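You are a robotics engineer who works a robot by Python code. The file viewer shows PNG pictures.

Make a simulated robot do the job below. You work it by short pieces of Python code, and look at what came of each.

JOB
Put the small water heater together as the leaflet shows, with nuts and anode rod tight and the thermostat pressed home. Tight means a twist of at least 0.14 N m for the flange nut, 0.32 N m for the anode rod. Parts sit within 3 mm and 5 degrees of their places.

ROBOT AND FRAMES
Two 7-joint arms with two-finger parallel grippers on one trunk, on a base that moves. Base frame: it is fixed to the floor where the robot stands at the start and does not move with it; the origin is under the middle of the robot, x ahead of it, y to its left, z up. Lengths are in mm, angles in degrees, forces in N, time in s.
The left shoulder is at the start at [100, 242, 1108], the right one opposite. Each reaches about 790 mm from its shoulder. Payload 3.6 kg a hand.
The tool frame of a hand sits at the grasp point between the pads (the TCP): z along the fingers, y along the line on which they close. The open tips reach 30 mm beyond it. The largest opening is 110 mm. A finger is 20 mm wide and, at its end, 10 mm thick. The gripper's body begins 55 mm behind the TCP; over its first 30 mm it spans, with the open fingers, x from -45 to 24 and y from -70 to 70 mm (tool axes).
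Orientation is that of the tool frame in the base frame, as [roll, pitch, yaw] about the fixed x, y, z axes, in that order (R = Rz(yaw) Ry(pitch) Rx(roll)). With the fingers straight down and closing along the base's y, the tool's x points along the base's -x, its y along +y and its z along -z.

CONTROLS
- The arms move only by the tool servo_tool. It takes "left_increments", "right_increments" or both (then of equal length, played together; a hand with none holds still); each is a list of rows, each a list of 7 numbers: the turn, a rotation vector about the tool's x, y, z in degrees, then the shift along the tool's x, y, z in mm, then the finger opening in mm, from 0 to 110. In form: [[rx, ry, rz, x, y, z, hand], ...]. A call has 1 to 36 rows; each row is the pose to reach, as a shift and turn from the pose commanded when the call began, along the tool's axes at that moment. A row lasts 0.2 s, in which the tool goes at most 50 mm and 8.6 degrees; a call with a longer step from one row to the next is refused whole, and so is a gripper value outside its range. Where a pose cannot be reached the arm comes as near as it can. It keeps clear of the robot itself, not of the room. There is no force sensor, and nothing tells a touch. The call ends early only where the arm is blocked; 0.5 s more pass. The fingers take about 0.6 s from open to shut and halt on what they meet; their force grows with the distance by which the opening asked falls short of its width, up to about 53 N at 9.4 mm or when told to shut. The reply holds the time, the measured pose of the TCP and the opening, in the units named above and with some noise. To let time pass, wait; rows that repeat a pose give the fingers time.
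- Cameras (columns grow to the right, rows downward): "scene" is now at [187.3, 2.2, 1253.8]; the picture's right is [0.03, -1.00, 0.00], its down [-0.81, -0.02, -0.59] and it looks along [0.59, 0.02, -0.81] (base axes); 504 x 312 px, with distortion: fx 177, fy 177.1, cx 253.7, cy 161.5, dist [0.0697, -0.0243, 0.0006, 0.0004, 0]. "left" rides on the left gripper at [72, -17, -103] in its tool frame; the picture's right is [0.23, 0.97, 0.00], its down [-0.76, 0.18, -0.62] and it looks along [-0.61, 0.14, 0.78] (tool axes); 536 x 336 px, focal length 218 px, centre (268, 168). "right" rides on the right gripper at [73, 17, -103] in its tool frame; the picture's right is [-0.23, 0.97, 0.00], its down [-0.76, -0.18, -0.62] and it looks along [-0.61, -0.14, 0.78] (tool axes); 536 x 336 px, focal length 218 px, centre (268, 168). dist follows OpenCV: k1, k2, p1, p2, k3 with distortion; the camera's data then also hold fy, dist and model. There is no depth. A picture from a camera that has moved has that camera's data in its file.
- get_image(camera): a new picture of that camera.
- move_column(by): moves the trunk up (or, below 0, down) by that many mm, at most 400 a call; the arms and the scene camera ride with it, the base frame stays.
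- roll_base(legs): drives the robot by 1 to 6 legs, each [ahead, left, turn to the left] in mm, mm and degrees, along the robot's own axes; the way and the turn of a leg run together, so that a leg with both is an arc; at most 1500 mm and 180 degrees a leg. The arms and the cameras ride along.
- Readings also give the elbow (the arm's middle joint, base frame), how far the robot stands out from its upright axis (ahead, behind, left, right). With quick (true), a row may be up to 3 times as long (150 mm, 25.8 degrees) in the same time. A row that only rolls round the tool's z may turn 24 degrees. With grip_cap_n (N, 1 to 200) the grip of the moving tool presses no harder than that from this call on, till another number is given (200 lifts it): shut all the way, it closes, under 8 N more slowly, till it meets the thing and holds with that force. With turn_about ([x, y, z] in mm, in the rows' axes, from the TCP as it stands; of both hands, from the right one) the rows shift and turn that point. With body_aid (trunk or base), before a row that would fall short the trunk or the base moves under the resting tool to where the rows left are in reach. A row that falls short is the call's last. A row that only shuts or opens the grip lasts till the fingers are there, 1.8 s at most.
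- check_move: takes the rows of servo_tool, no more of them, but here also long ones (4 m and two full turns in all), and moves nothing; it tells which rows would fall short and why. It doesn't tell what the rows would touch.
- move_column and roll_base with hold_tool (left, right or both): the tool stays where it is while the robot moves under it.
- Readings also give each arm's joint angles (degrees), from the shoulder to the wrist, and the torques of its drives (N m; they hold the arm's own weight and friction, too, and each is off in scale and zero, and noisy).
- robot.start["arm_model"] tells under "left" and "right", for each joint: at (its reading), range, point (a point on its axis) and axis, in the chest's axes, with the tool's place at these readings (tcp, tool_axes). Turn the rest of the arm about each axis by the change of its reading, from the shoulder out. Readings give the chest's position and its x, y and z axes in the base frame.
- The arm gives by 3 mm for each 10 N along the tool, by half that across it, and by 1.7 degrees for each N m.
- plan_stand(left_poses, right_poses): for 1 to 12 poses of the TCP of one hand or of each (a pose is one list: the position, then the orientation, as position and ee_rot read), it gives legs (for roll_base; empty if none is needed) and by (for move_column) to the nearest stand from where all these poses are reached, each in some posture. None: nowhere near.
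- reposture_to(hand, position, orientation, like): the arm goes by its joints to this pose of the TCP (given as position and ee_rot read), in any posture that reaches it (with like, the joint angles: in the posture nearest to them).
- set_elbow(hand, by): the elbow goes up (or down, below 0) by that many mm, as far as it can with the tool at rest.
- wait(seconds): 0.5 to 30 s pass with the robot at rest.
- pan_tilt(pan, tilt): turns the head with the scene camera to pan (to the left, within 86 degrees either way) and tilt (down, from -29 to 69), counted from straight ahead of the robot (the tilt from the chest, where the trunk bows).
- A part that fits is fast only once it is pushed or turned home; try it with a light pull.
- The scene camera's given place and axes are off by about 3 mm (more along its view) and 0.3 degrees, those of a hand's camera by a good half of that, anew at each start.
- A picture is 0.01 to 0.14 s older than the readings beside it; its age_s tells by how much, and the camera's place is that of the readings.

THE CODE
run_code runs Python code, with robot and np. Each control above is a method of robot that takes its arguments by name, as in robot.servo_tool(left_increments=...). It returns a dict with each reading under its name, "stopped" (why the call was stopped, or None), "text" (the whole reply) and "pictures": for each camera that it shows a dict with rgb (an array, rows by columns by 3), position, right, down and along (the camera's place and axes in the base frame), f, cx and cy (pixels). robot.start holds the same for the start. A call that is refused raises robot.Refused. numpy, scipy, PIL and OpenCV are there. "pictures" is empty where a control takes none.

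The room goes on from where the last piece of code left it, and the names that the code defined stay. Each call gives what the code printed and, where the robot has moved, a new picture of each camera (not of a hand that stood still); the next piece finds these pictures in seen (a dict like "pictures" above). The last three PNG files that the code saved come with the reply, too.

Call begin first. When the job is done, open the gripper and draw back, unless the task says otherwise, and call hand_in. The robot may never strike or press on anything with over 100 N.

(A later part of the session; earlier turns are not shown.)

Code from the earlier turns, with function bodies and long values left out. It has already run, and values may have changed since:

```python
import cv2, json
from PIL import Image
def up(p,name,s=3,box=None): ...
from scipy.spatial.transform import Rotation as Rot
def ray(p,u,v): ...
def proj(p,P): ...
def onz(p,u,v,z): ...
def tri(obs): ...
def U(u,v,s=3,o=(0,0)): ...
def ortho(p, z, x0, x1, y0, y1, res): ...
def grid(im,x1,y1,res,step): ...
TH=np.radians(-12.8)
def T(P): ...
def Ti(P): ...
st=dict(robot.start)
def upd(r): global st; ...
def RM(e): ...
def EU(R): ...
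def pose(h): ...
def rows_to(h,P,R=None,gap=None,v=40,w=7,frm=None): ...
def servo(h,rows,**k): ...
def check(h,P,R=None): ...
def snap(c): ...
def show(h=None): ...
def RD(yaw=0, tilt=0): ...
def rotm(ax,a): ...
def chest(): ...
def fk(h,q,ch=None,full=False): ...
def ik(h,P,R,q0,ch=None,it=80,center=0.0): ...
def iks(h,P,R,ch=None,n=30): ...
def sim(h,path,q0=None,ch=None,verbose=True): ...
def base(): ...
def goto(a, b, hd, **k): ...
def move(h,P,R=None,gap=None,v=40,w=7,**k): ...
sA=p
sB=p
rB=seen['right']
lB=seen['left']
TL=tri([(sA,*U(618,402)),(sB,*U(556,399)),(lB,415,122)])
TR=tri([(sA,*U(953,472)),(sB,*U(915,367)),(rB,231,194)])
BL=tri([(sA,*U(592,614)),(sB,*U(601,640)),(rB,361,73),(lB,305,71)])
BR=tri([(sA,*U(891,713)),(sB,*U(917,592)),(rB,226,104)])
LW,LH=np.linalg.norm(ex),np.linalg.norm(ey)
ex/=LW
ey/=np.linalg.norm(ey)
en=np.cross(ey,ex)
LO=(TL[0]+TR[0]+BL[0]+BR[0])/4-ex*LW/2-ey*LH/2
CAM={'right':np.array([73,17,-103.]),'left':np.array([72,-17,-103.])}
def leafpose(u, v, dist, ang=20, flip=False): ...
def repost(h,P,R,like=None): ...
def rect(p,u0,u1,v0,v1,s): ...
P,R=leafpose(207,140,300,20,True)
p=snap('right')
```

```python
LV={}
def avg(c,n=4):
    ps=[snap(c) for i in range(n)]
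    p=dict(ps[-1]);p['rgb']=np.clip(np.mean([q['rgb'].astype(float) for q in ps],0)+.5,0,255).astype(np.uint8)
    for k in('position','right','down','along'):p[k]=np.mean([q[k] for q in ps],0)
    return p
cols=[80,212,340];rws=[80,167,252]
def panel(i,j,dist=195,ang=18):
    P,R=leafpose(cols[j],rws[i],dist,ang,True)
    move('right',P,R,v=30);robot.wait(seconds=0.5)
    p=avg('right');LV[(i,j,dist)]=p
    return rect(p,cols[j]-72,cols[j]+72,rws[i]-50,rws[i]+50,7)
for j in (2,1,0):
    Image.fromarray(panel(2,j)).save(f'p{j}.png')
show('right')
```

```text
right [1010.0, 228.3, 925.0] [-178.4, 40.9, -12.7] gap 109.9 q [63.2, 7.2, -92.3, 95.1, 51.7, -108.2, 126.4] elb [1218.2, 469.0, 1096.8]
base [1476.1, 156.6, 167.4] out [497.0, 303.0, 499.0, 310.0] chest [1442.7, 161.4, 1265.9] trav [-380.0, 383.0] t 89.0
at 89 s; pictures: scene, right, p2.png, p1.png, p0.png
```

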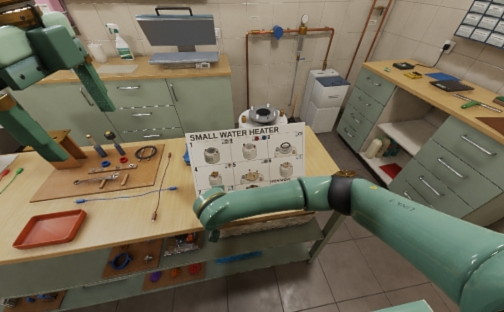

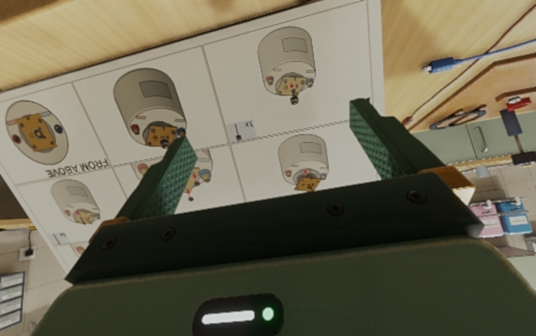

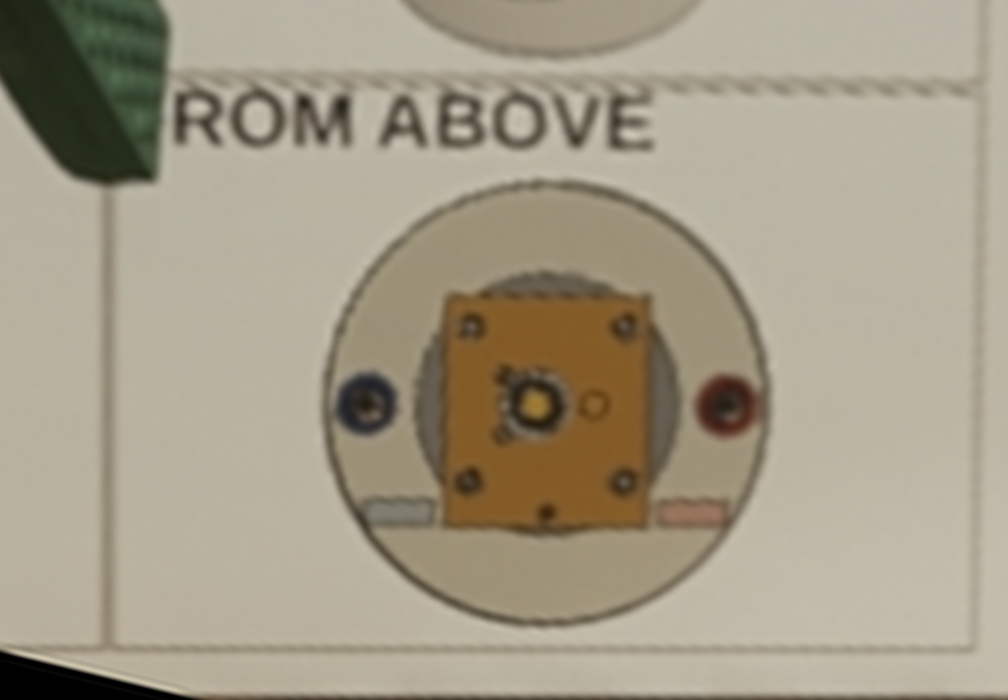

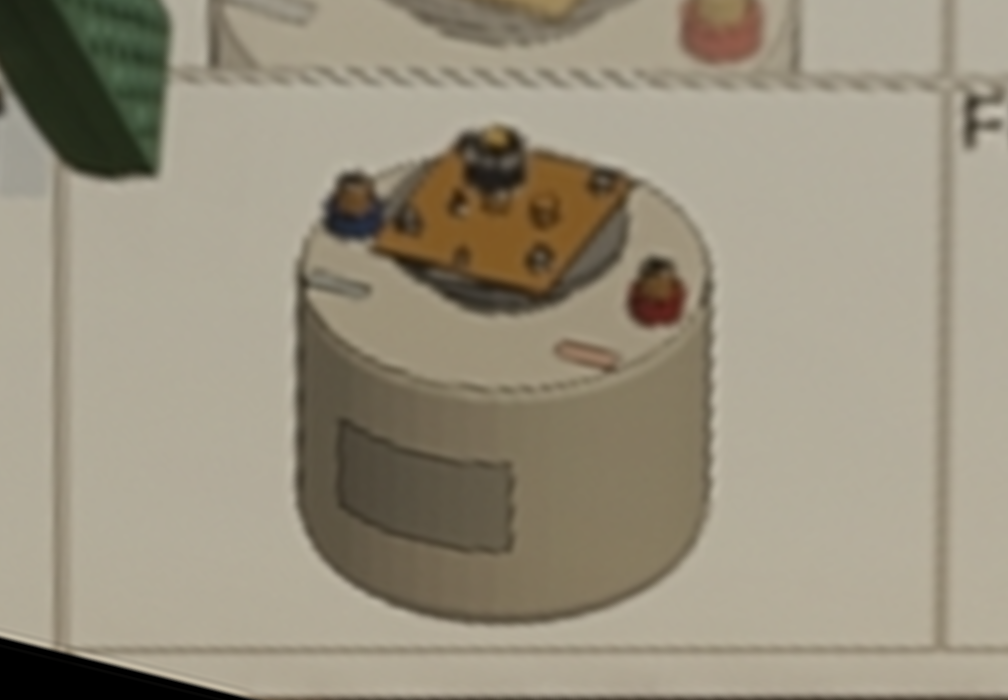

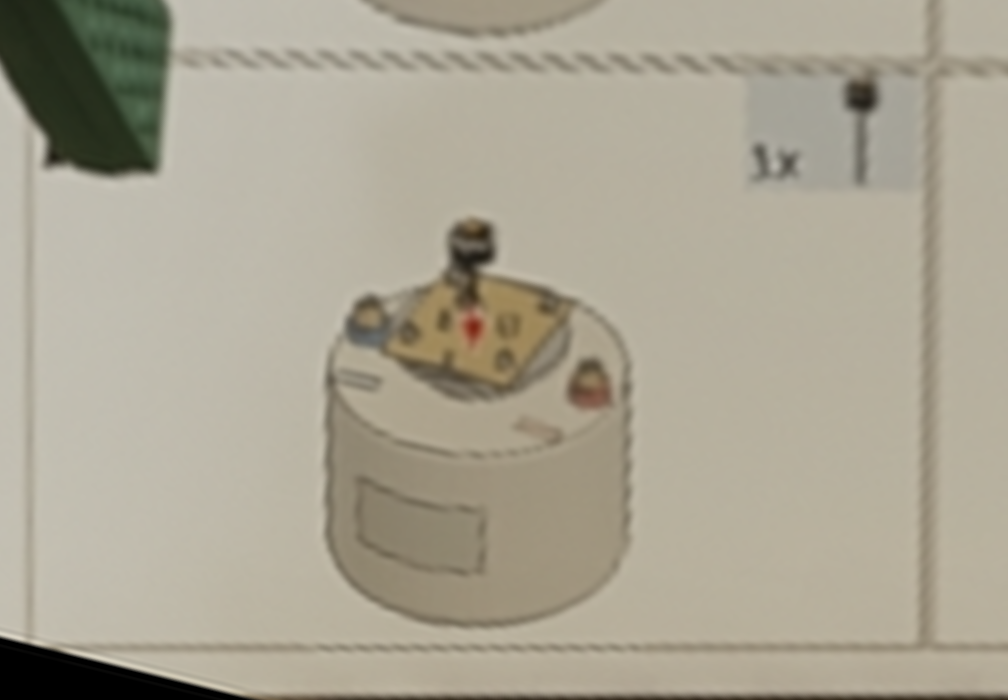

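```python
for j in (0,1,2):
    Image.fromarray(panel(1,j)).save(f'p{j}.png')
show('right')
```

```text
right [1028.3, 488.1, 1001.3] [-178.1, 40.8, -12.1] gap 109.9 q [68.7, 53.0, -82.4, 119.5, 55.4, -86.9, 99.4] elb [1339.8, 671.4, 1174.6]
base [1476.1, 156.6, 167.4] out [536.0, 303.0, 499.0, 539.0] chest [1442.1, 161.6, 1268.4] trav [-380.0, 383.0] t 94.5
at 95 s; pictures: scene, right, p0.png, p1.png, p2.png
```

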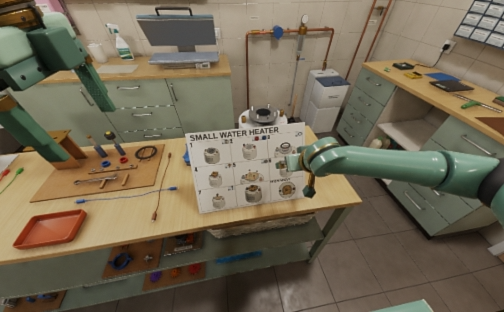

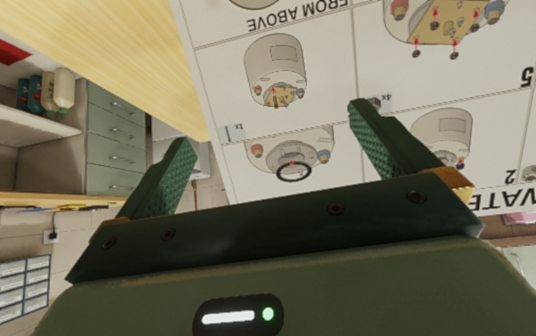

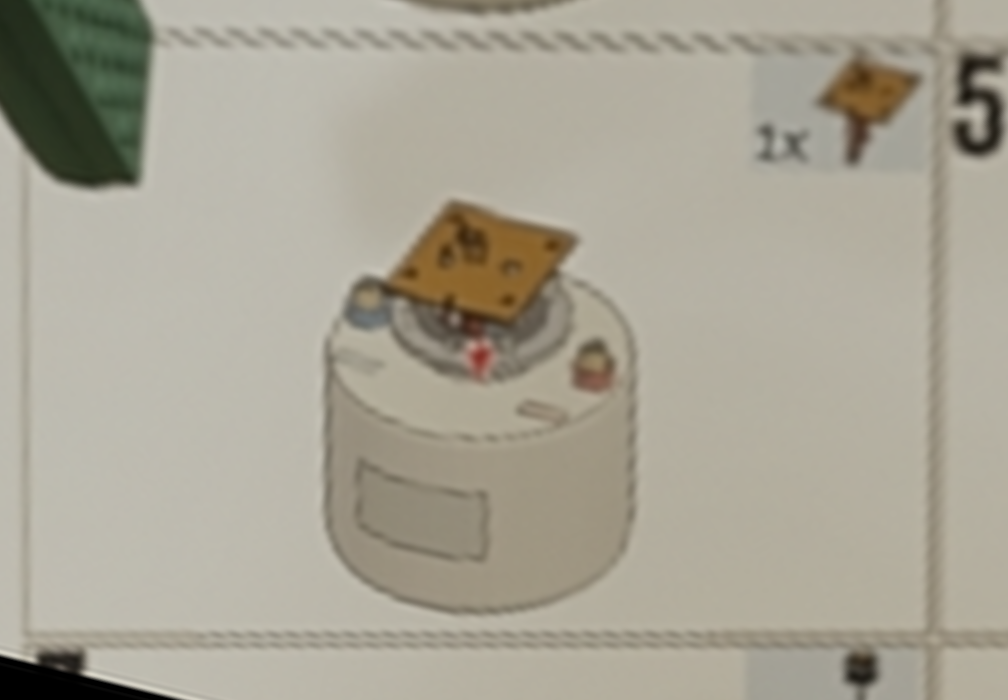

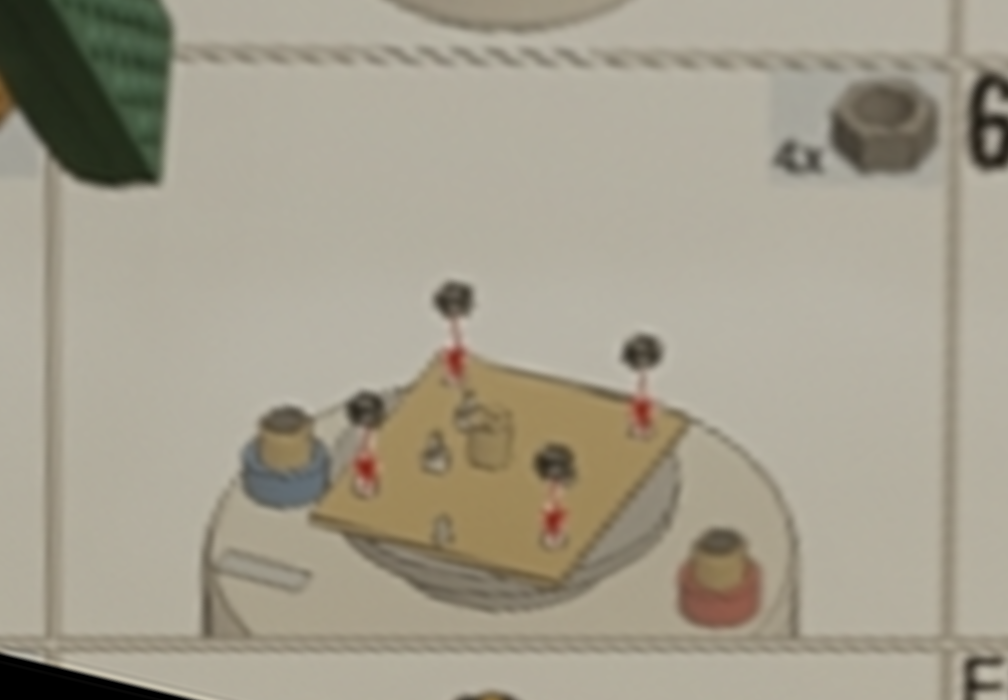

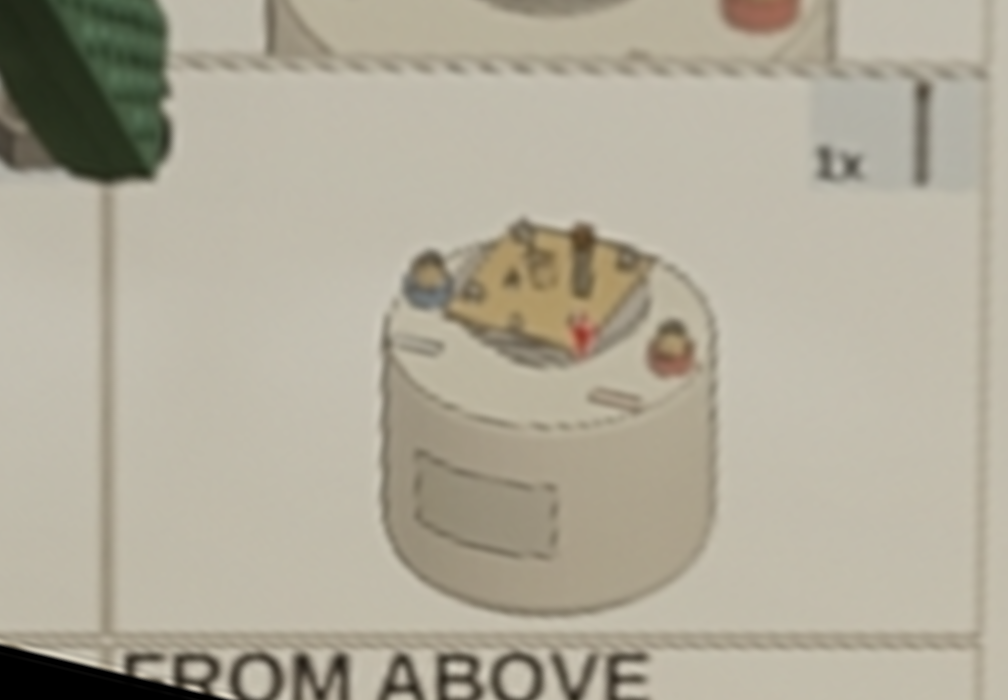

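```python
for j in (2,1,0):
    Image.fromarray(panel(0,j)).save(f'p{j}.png')
show('right')
```

```text
SHORT right 3.2 0.3 []
right [921.2, 245.7, 1071.5] [-178.3, 40.6, -12.5] gap 109.9 q [82.6, 5.3, -83.8, 86.7, 71.4, -107.5, 114.3] elb [1176.1, 467.6, 1201.4]
base [1476.1, 156.6, 167.4] out [587.0, 303.0, 499.0, 306.0] chest [1443.2, 162.5, 1266.0] trav [-380.0, 383.0] t 100.3
at 101 s; pictures: scene, right, p2.png, p1.png, p0.png
```

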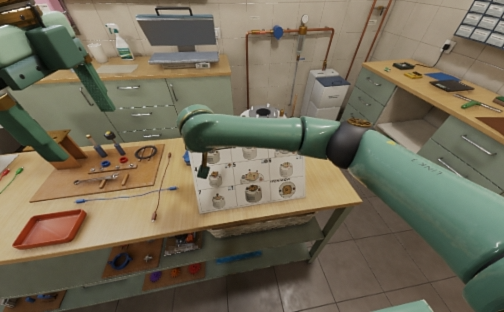

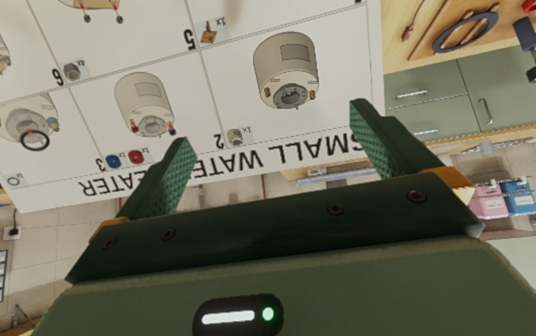

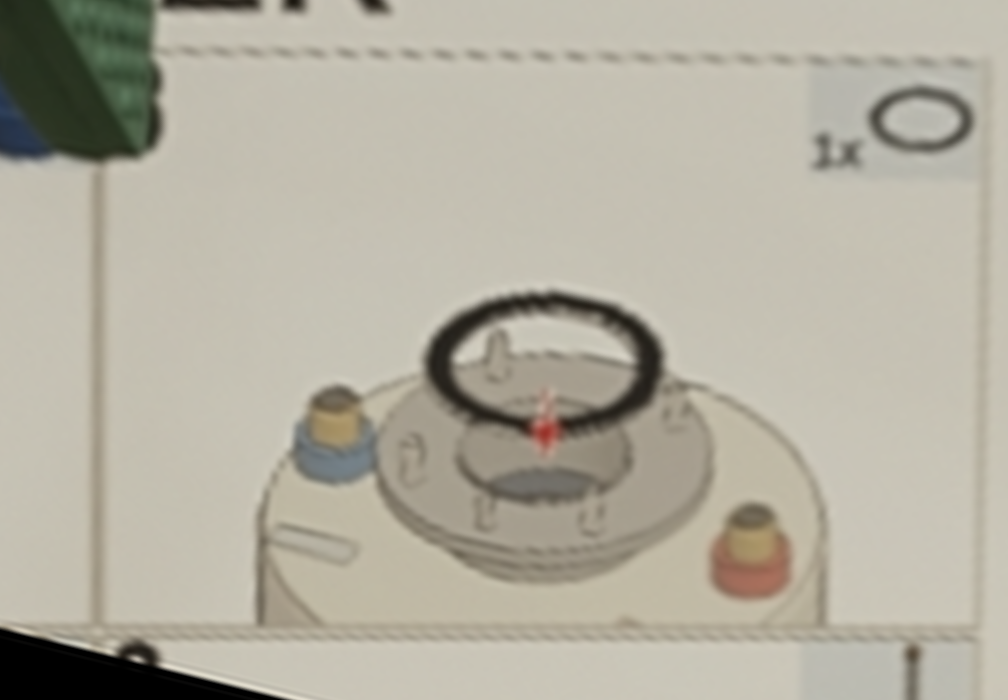

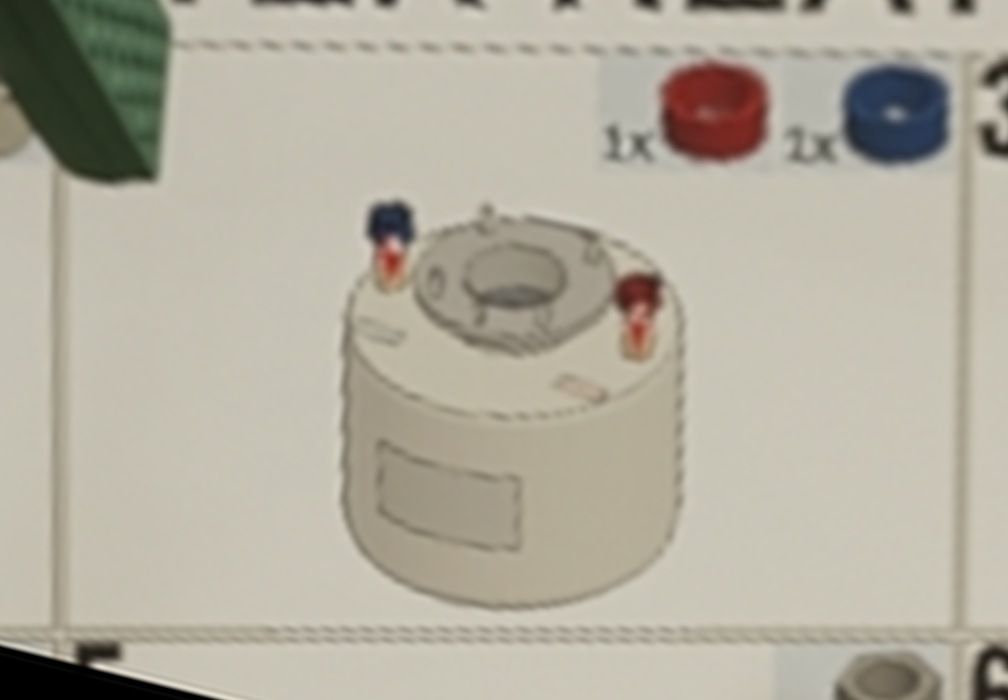

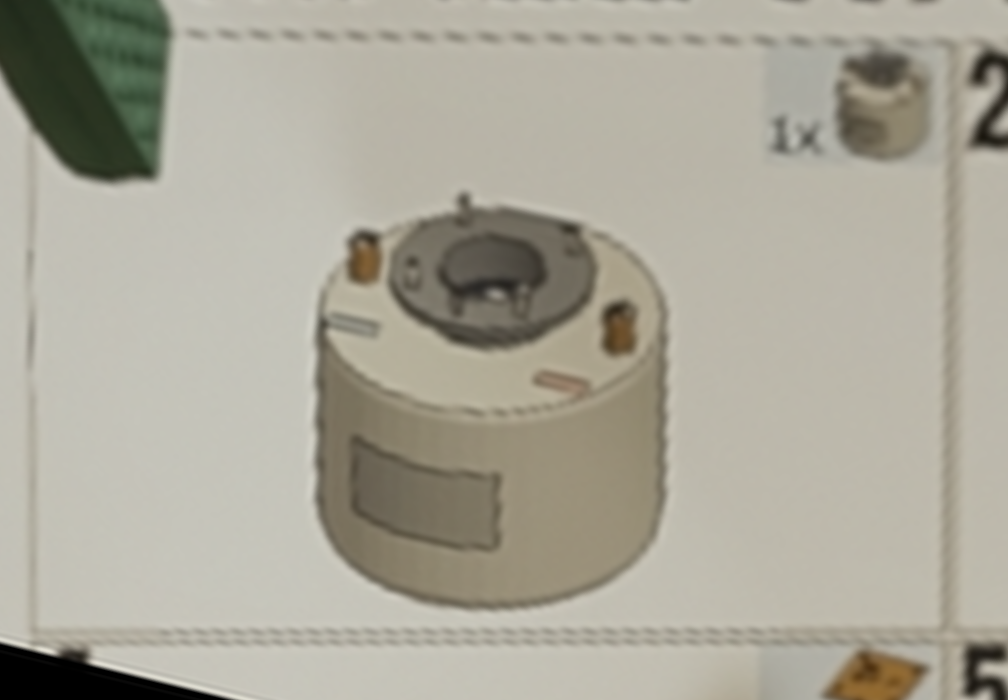

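```python
def RB(yaw=0,tilt=0): # bench-relative
    return RD(yaw+np.degrees(TH),tilt)
move('right',Ti([1020,620,1200]),RB(180,20));show('right')
move('right',Ti([1020,680,1230]),RB(180,0));show('right')
goto(1380,760,-180)
goto(1400,1380,-180)
goto(1400,1380,-90)
goto(1400,1400,0)
upd(robot.pan_tilt(pan=0,tilt=45));show()
```

```text
right [1131.9, 378.4, 1199.2] [179.8, 20.5, -12.7] gap 109.9 q [106.8, 41.5, -77.8, 130.8, 131.8, -122.8, 131.3] elb [1276.5, 634.5, 1321.6]
base [1476.1, 156.6, 167.4] out [463.0, 303.0, 498.0, 494.0] chest [1443.3, 161.8, 1265.6] trav [-380.0, 383.0] t 102.9
right [1145.3, 435.5, 1231.0] [-179.8, -0.4, -12.7] gap 109.9 q [114.6, 48.3, -82.3, 115.7, 160.4, -131.6, 119.4] elb [1312.5, 657.7, 1340.6]
base [1476.1, 156.6, 167.4] out [463.0, 303.0, 498.0, 521.0] chest [1441.4, 162.4, 1261.9] trav [-380.0, 383.0] t 104.3
base bench [1375.2  758.5] 180.4
base bench [1403.9 1380.1] 180.60000000000002
base bench [1398.4 1381.3] -91.10000000000001
base bench [1399.2 1397.6] -0.6999999999999993
left [2100.0, 1147.0, 1288.2] [179.8, -0.1, 70.1] gap 110.0 q [141.5, 41.4, -107.8, 106.4, 165.0, -116.3, 3.2] elb [1998.5, 1417.0, 1437.1]
right [1997.3, 767.9, 1230.4] [-179.9, -0.4, 166.4] gap 109.9 q [114.7, 48.4, -82.3, 115.8, 160.5, -131.5, 119.4] elb [1825.7, 549.1, 1338.9]
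base [1674.1, 1052.9, -13.5] out [463.0, 321.0, 498.0, 521.0] chest [1705.5, 1045.0, 1262.4] trav [-375.0, 388.0] t 120.9
at 121 s; pictures: scene, right, left
```

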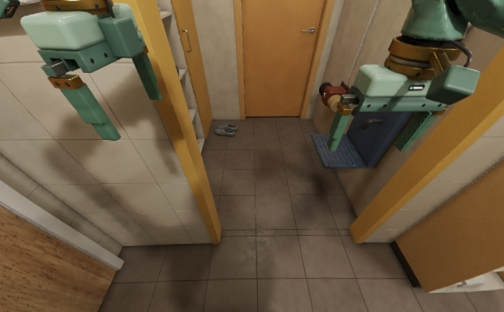

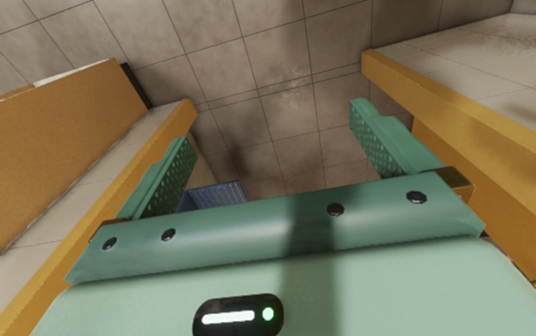

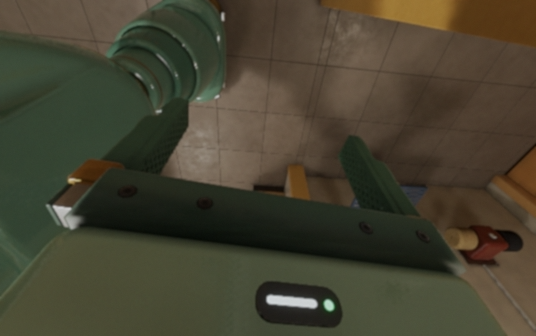

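```python
goto(50,1420,0)
goto(50,750,0)
upd(robot.pan_tilt(pan=0,tilt=45));p=snap('scene');up(p,'a.png',3);show()
```

```text
base bench [  41.4 1404.5] 1.0
base bench [ 47.  748.1] -0.5999999999999996
left [633.5, 814.7, 1287.6] [179.9, -0.1, 70.0] gap 110.0 q [141.5, 41.4, -107.8, 106.4, 165.0, -116.3, 3.2] elb [533.4, 1082.8, 1436.1]
right [534.0, 435.9, 1229.7] [-179.8, -0.6, 166.5] gap 109.9 q [114.7, 48.4, -82.3, 115.8, 160.5, -131.5, 119.4] elb [363.6, 218.4, 1341.5]
base [211.6, 719.3, -13.4] out [463.0, 277.0, 498.0, 521.0] chest [240.1, 712.9, 1261.5] trav [-375.0, 388.0] t 133.9
at 134 s; pictures: scene, right, left, a.png
```

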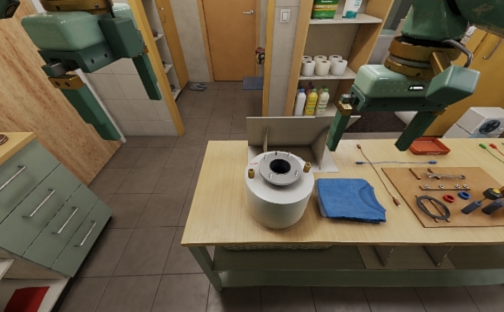

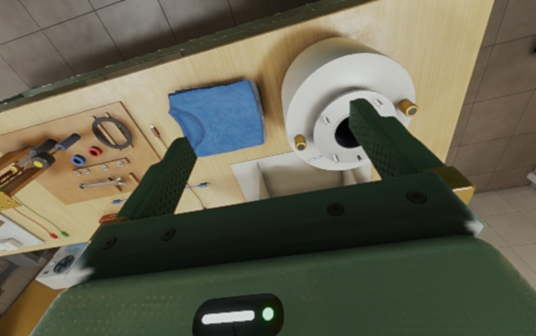

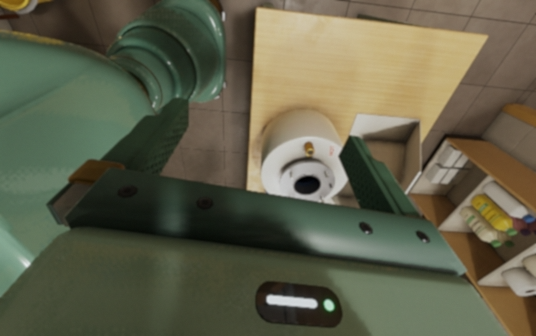

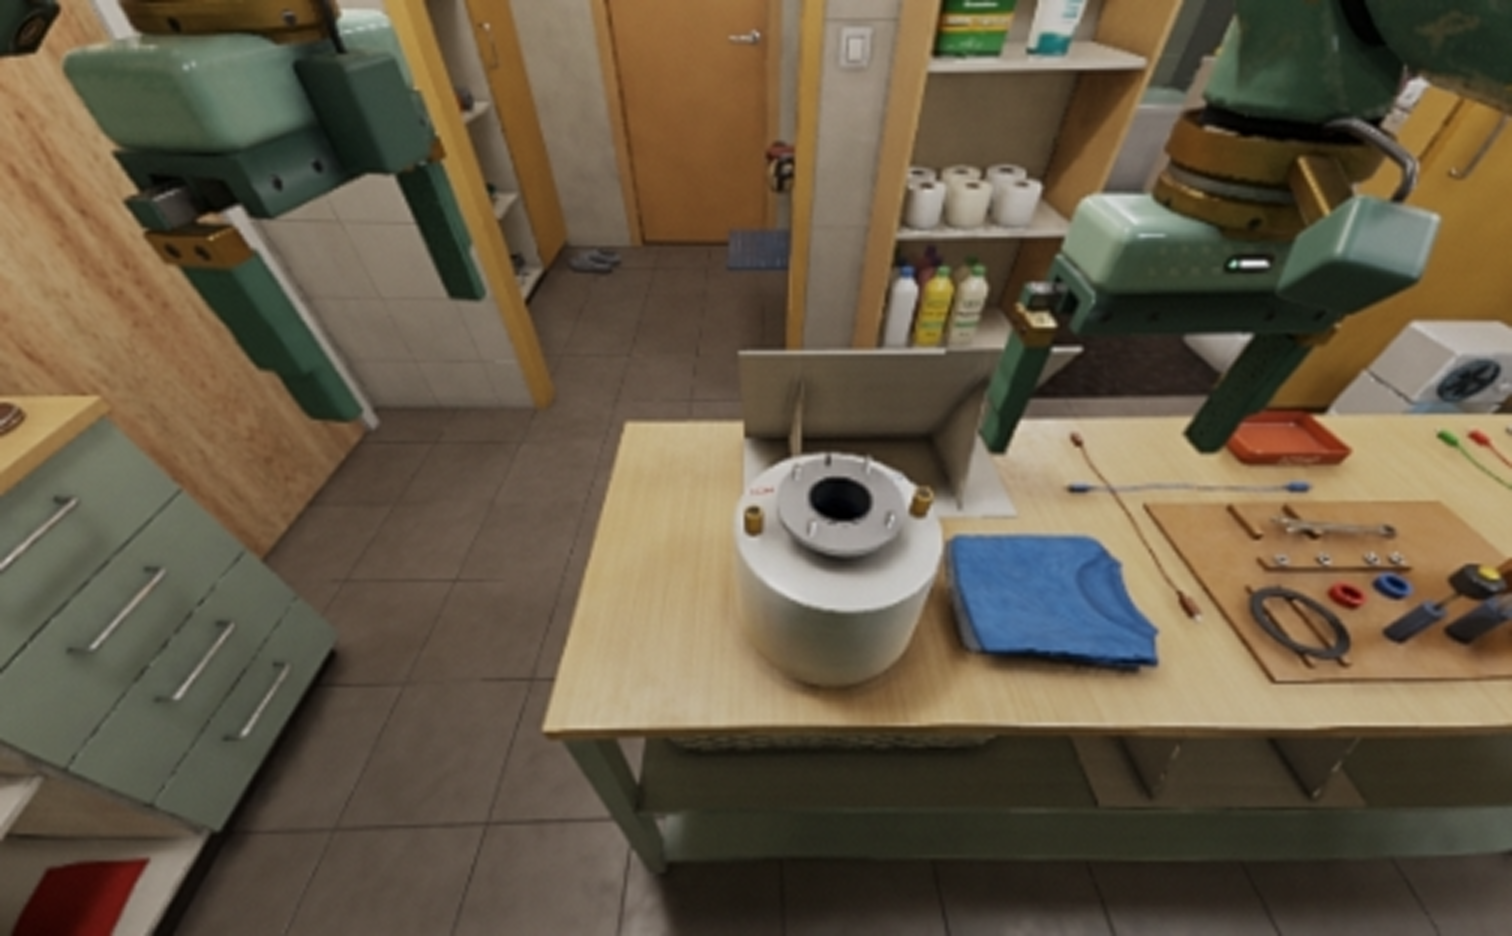

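```python
sC=p;rC=seen['right'];lC=seen['left']
hot=tri([(sC,*U(754,513)),(rC,412,108),(lC,310,151)]);cold=tri([(sC,*U(925,492)),(rC,300,145)]);mouth=tri([(sC,*U(840,498)),(lC,307,184)])
for c in(hot,cold,mouth):print(T(c[0]),c[1])
rs=[robot.get_image(camera='right') for i in range(20)]
np.set_printoptions(precision=2)
for k in('right_position','right_ee_rot','right_joint torques','right_finger_gap','robot x, y, heading','right_joint angles'):
    a=np.array([r[k] for r in rs]);print(k,a.mean(0),a.std(0))
a=np.array([r['pictures']['right']['position'] for r in rs]);print(a.std(0),rs[0]['time_s'],rs[-1]['time_s'])
for r in rs[:3]:
    R=RM(r['right_ee_rot']);p=r['pictures']['right'];print(R.T@(p['position']-r['right_position']),100*R.T@p['right'],100*R.T@p['down'],100*R.T@p['along'])
```

```text
[549.1 753.7 999.1] [[-0.2, 1.4], [0.7, 3.3], [-0.6, 0.4]]
[ 567.   569.1 1011. ] [[1.0, 1.4], [2.0, 2.2]]
[ 564.   663.4 1008.3] [[-0.5, 0.8], [0.7, 1.1]]
Traceback (most recent call last):
  File "code25", line 8, in <module>
    a=np.array([r[k] for r in rs]);print(k,a.mean(0),a.std(0))
                ~^^^
KeyError: 'right_position'
at 134 s; pictures: none, as the robot has not moved
```

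```python
print(rs[0].keys(),rs[0]['text'])
a=np.array([r['pictures']['right']['position'] for r in rs]);print(a.mean(0),a.std(0))
a=np.array([r['pictures']['right']['along'] for r in rs]);print(a.std(0)*57.3)
rs2=[robot.wait(seconds=0.5) for i in range(16)]
for k in('right_position','right_ee_rot','right_joint torques','right_finger_gap','robot x, y, heading','right_joint angles'):
    a=np.array([r[k] for r in rs2]);print(k,a.mean(0),a.std(0))
print(rs2[-1]['time_s'])
R=RM(rs2[-1]['right_ee_rot']);p=rs[-1]['pictures']['right'];print(R.T@(p['position']-rs2[-1]['right_position']),100*R.T@p['right'],100*R.T@p['down'],100*R.T@p['along'])
```

```text
dict_keys(['stopped', 'text', 'taken', 'pictures']) taken
[ 467.8  469.9 1334.3] [0. 0. 0.]
[0. 0. 0.]
right_position [ 534.1  436.  1229.8] [0. 0. 0.]
right_ee_rot [-179.8   -0.6  166.5] [0. 0. 0.]
right_joint torques [12.62 -1.3   5.67 -2.   -0.04  0.01  0.09] [0.1  0.08 0.11 0.08 0.02 0.01 0.02]
right_finger_gap 109.9 0.0
robot x, y, heading [211.6 719.3 -13.4] [0. 0. 0.]
right_joint angles [ 114.7   48.4  -82.3  115.8  160.5 -131.5  119.4] [0. 0. 0. 0. 0. 0. 0.]
142.0
[  73.47   17.12 -103.8 ] [-22.78  97.38  -0.23] [-76.03 -17.95 -62.43] [-60.83 -14.04  78.12]
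at 142 s; pictures: scene
```

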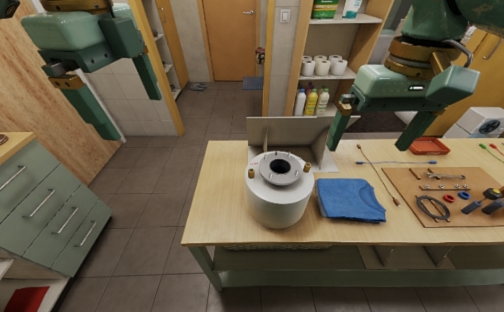

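```python
np.set_printoptions(precision=1)
c,C=chest()
for dz in (0,80,160):
    ch=(c+[0,0,dz],C)
    for P in ([562,661,1030],[562,661,1200],[562,400,1030],[550,508,840],[550,750,840],[550,300,840]):
        q,e,mg=ik('right',Ti(P),RB(0),st['right_joint angles'],ch,center=0.3)
        print(dz,P,q,round(e,1),round(mg,1),T(fk('right',q,ch,True)[2][3]))
```

```text
0 [562, 661, 1030] [  88.9   19.9  -88.1   80.8  118.9 -107.9   94.9] 0.0 42.9 [ 394.5  425.2 1228.6]
0 [562, 661, 1200] [ 111.9   18.   -92.    75.5  145.5 -119.8   98.5] 0.0 18.5 [ 385.9  435.4 1347.4]
0 [562, 400, 1030] [  84.4   52.6  -81.3   85.   118.6 -109.    66.5] 0.0 45.4 [ 301.3  274.5 1225. ]
0 [550, 508, 840] [ 56.9  33.7 -70.2  75.2  89.2 -94.9  66.8] 0.0 56.7 [ 314.3  354.3 1097.8]
0 [550, 750, 840] [ 62.   -2.  -76.3  51.3  84.3 -96.   80.9] 0.0 21.0 [ 357.9  543.8 1095.9]
0 [550, 300, 840] [ 51.6  46.3 -55.4  58.9  91.9 -90.6  33.1] 0.0 56.9 [ 272.4  296.1 1111.7]
80 [562, 661, 1030] [  76.6   18.2  -83.5   76.4  105.7 -104.6   90.2] 0.0 41.2 [ 383.8  434.5 1246.3]
80 [562, 661, 1200] [ 101.7   19.8  -90.8   80.5  133.  -113.    97.3] 0.0 31.0 [ 394.3  425.7 1374.8]
80 [562, 400, 1030] [  70.2   49.5  -73.3   80.7  106.6 -102.4   60.9] 0.0 57.4 [ 298.3  285.6 1253.4]
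80 [550, 508, 840] [ 48.6  24.9 -63.2  58.7  77.1 -85.5  54.1] 0.0 47.9 [ 304.7  396.9 1135.9]
80 [550, 750, 840] [ 58.5 -18.9 -68.7  11.9  70.3 -74.2  54.3] 0.3 4.1 [ 330.9  631.2 1177.8]
80 [550, 300, 840] [ 48.9  33.4 -47.9  35.6  80.4 -79.2  16.6] 0.0 33.6 [ 295.   351.1 1156.9]
160 [562, 661, 1030] [  64.6   14.   -76.8   67.1   91.7 -100.    81.8] 0.0 37.0 [ 363.3  456.3 1268.6]
160 [562, 661, 1200] [  90.4   20.   -88.5   81.   120.5 -108.4   95.2] 0.0 43.0 [ 395.1  424.7 1396.2]
160 [562, 400, 1030] [ 58.1  43.6 -65.4  71.8  94.9 -95.6  53. ] 0.0 66.6 [ 294.6  309.  1282.8]
160 [550, 508, 840] [ 49.1   8.3 -57.9  21.5  68.8 -65.7  29.5] 0.0 19.5 [ 321.6  484.2 1206.1]
160 [550, 750, 840] [ 50.  -10.6 -78.2  25.7  66.  -69.6  62.5] 59.3 12.4 [ 311.3  590.5 1210.8]
160 [550, 300, 840] [ 53.1  18.5 -54.    2.   82.5 -61.4  -5.8] 47.3 0.0 [ 330.   428.  1229.9]
at 142 s; pictures: none, as the robot has not moved
```

```python
CMD={}
def sync(h): CMD[h]=pose(h)
def cmove(h,P=None,R=None,gap=None,v=40,w=7,hold=0,**k):
    # move relative to the tracked commanded pose
    p0,R0_=CMD[h]
    P=p0 if P is None else np.array(P,float);R=R0_ if R is None else R
    while True:
        p0,R0_=CMD[h]
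        rows=rows_to(h,P,R,gap,v,w,frm=CMD[h]);rows+= [rows[-1]]*hold
        last=rows[:36][-1]
        r=servo(h,rows[:36],**k)
        CMD[h]=(p0+R0_@np.array(last[3:6]),R0_@Rot.from_rotvec(last[:3],degrees=True).as_matrix())
        p1,R1=pose(h);e=np.linalg.norm(p1-CMD[h][0]);er=np.degrees(np.linalg.norm(Rot.from_matrix(CMD[h][1].T@R1).as_rotvec()))
        if e>4 or er>2 or r.get('stopped'):
            print('OFF',h,round(e,1),round(er,1),r['text'][:200] if r.get('stopped') else '');return r
        if len(rows)<=36: return r
LOG=[]
def shot(h='right',n=3):
    p=avg(h,n);p['tcp']=pose(h);p['cmd']=CMD.get(h);p['q']=list(st[h+'_joint angles']);p['gap']=st[h+'_finger_gap'];p['ch']=chest();p['base']=base();LOG.append(p);return p
sync('right')
TV=[]
for yaw in (0,-45,45,90,135,180,225,270):
    cmove('right',Ti([562,661,1110 if TV else 1180]),RB(yaw))
    if not TV: cmove('right',Ti([562,661,1110]),RB(yaw))
    TV.append(shot())
for p in TV:
    Pc,Rc=p['cmd'];Pm,Rm=p['tcp'];Pf,Rf=fk('right',p['q'],p['ch']);Rcam=np.c_[p['right'],p['down'],p['along']]
    print('meas-cmd',Pm-Pc,'cam in meas',Rm.T@(p['position']-Pm),'cam in cmd',Rc.T@(p['position']-Pc),'cam in fk',Rf.T@(p['position']-Pf),np.round(EU(Rm.T@Rcam),2).tolist())
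up(TV[0],'a.png',3);up(TV[3],'b.png',3);up(TV[5],'c.png',3);show('right')
```

```text
meas-cmd [-0.3  0.6  2.5] cam in meas [  71.4   16.2 -102.6] cam in cmd [  72.    16.9 -105. ] cam in fk [  70.4   17.1 -102.4] [-38.5, 0.01, 103.04]
meas-cmd [ 0.9 -0.2  1.8] cam in meas [  72.6   15.8 -102.6] cam in cmd [  71.9   17.2 -104.3] cam in fk [  72.5   18.  -102. ] [-38.52, 0.14, 103.15]
meas-cmd [-0.6 -0.8  1.9] cam in meas [  72.7   16.6 -105.8] cam in cmd [  73.7   16.6 -107.6] cam in fk [  71.5   16.4 -104.6] [-38.48, 0.06, 103.05]
meas-cmd [ 0.4 -1.3  1.8] cam in meas [  72.5   16.8 -104.2] cam in cmd [  74.1   16.3 -105.7] cam in fk [  72.8   15.7 -102.5] [-38.47, -0.0, 103.21]
meas-cmd [ 0.4 -0.8  2.3] cam in meas [  73.3   16.8 -105.1] cam in cmd [  73.9   16.9 -107.5] cam in fk [  72.9   15.5 -103.8] [-38.5, -0.07, 103.14]
meas-cmd [ 0.1 -1.   1.7] cam in meas [  73.    15.9 -104. ] cam in cmd [  73.3   16.4 -105.8] cam in fk [  73.4   15.1 -104. ] [-38.59, 0.08, 103.09]
meas-cmd [ 0.4 -1.   1.5] cam in meas [  72.5   17.5 -103.7] cam in cmd [  72.4   18.7 -105.2] cam in fk [  72.7   18.4 -102.4] [-38.52, 0.03, 103.13]
meas-cmd [-0.2 -1.3  1.7] cam in meas [  72.8   17.5 -104. ] cam in cmd [  71.4   17.4 -105.9] cam in fk [  71.7   17.4 -104.1] [-38.56, -0.06, 103.18]
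right [694.3, 518.8, 1111.7] [179.9, -0.1, 77.2] gap 109.9 q [79.6, 15.3, -60.1, 80.9, 129.1, -146.5, -153.7] elb [479.9, 346.3, 1201.5]
base [211.6, 719.3, -13.4] out [589.0, 277.0, 499.0, 376.0] chest [239.7, 714.5, 1270.5] trav [-383.0, 380.0] t 159.5
at 160 s; pictures: scene, right, a.png, b.png, c.png
```

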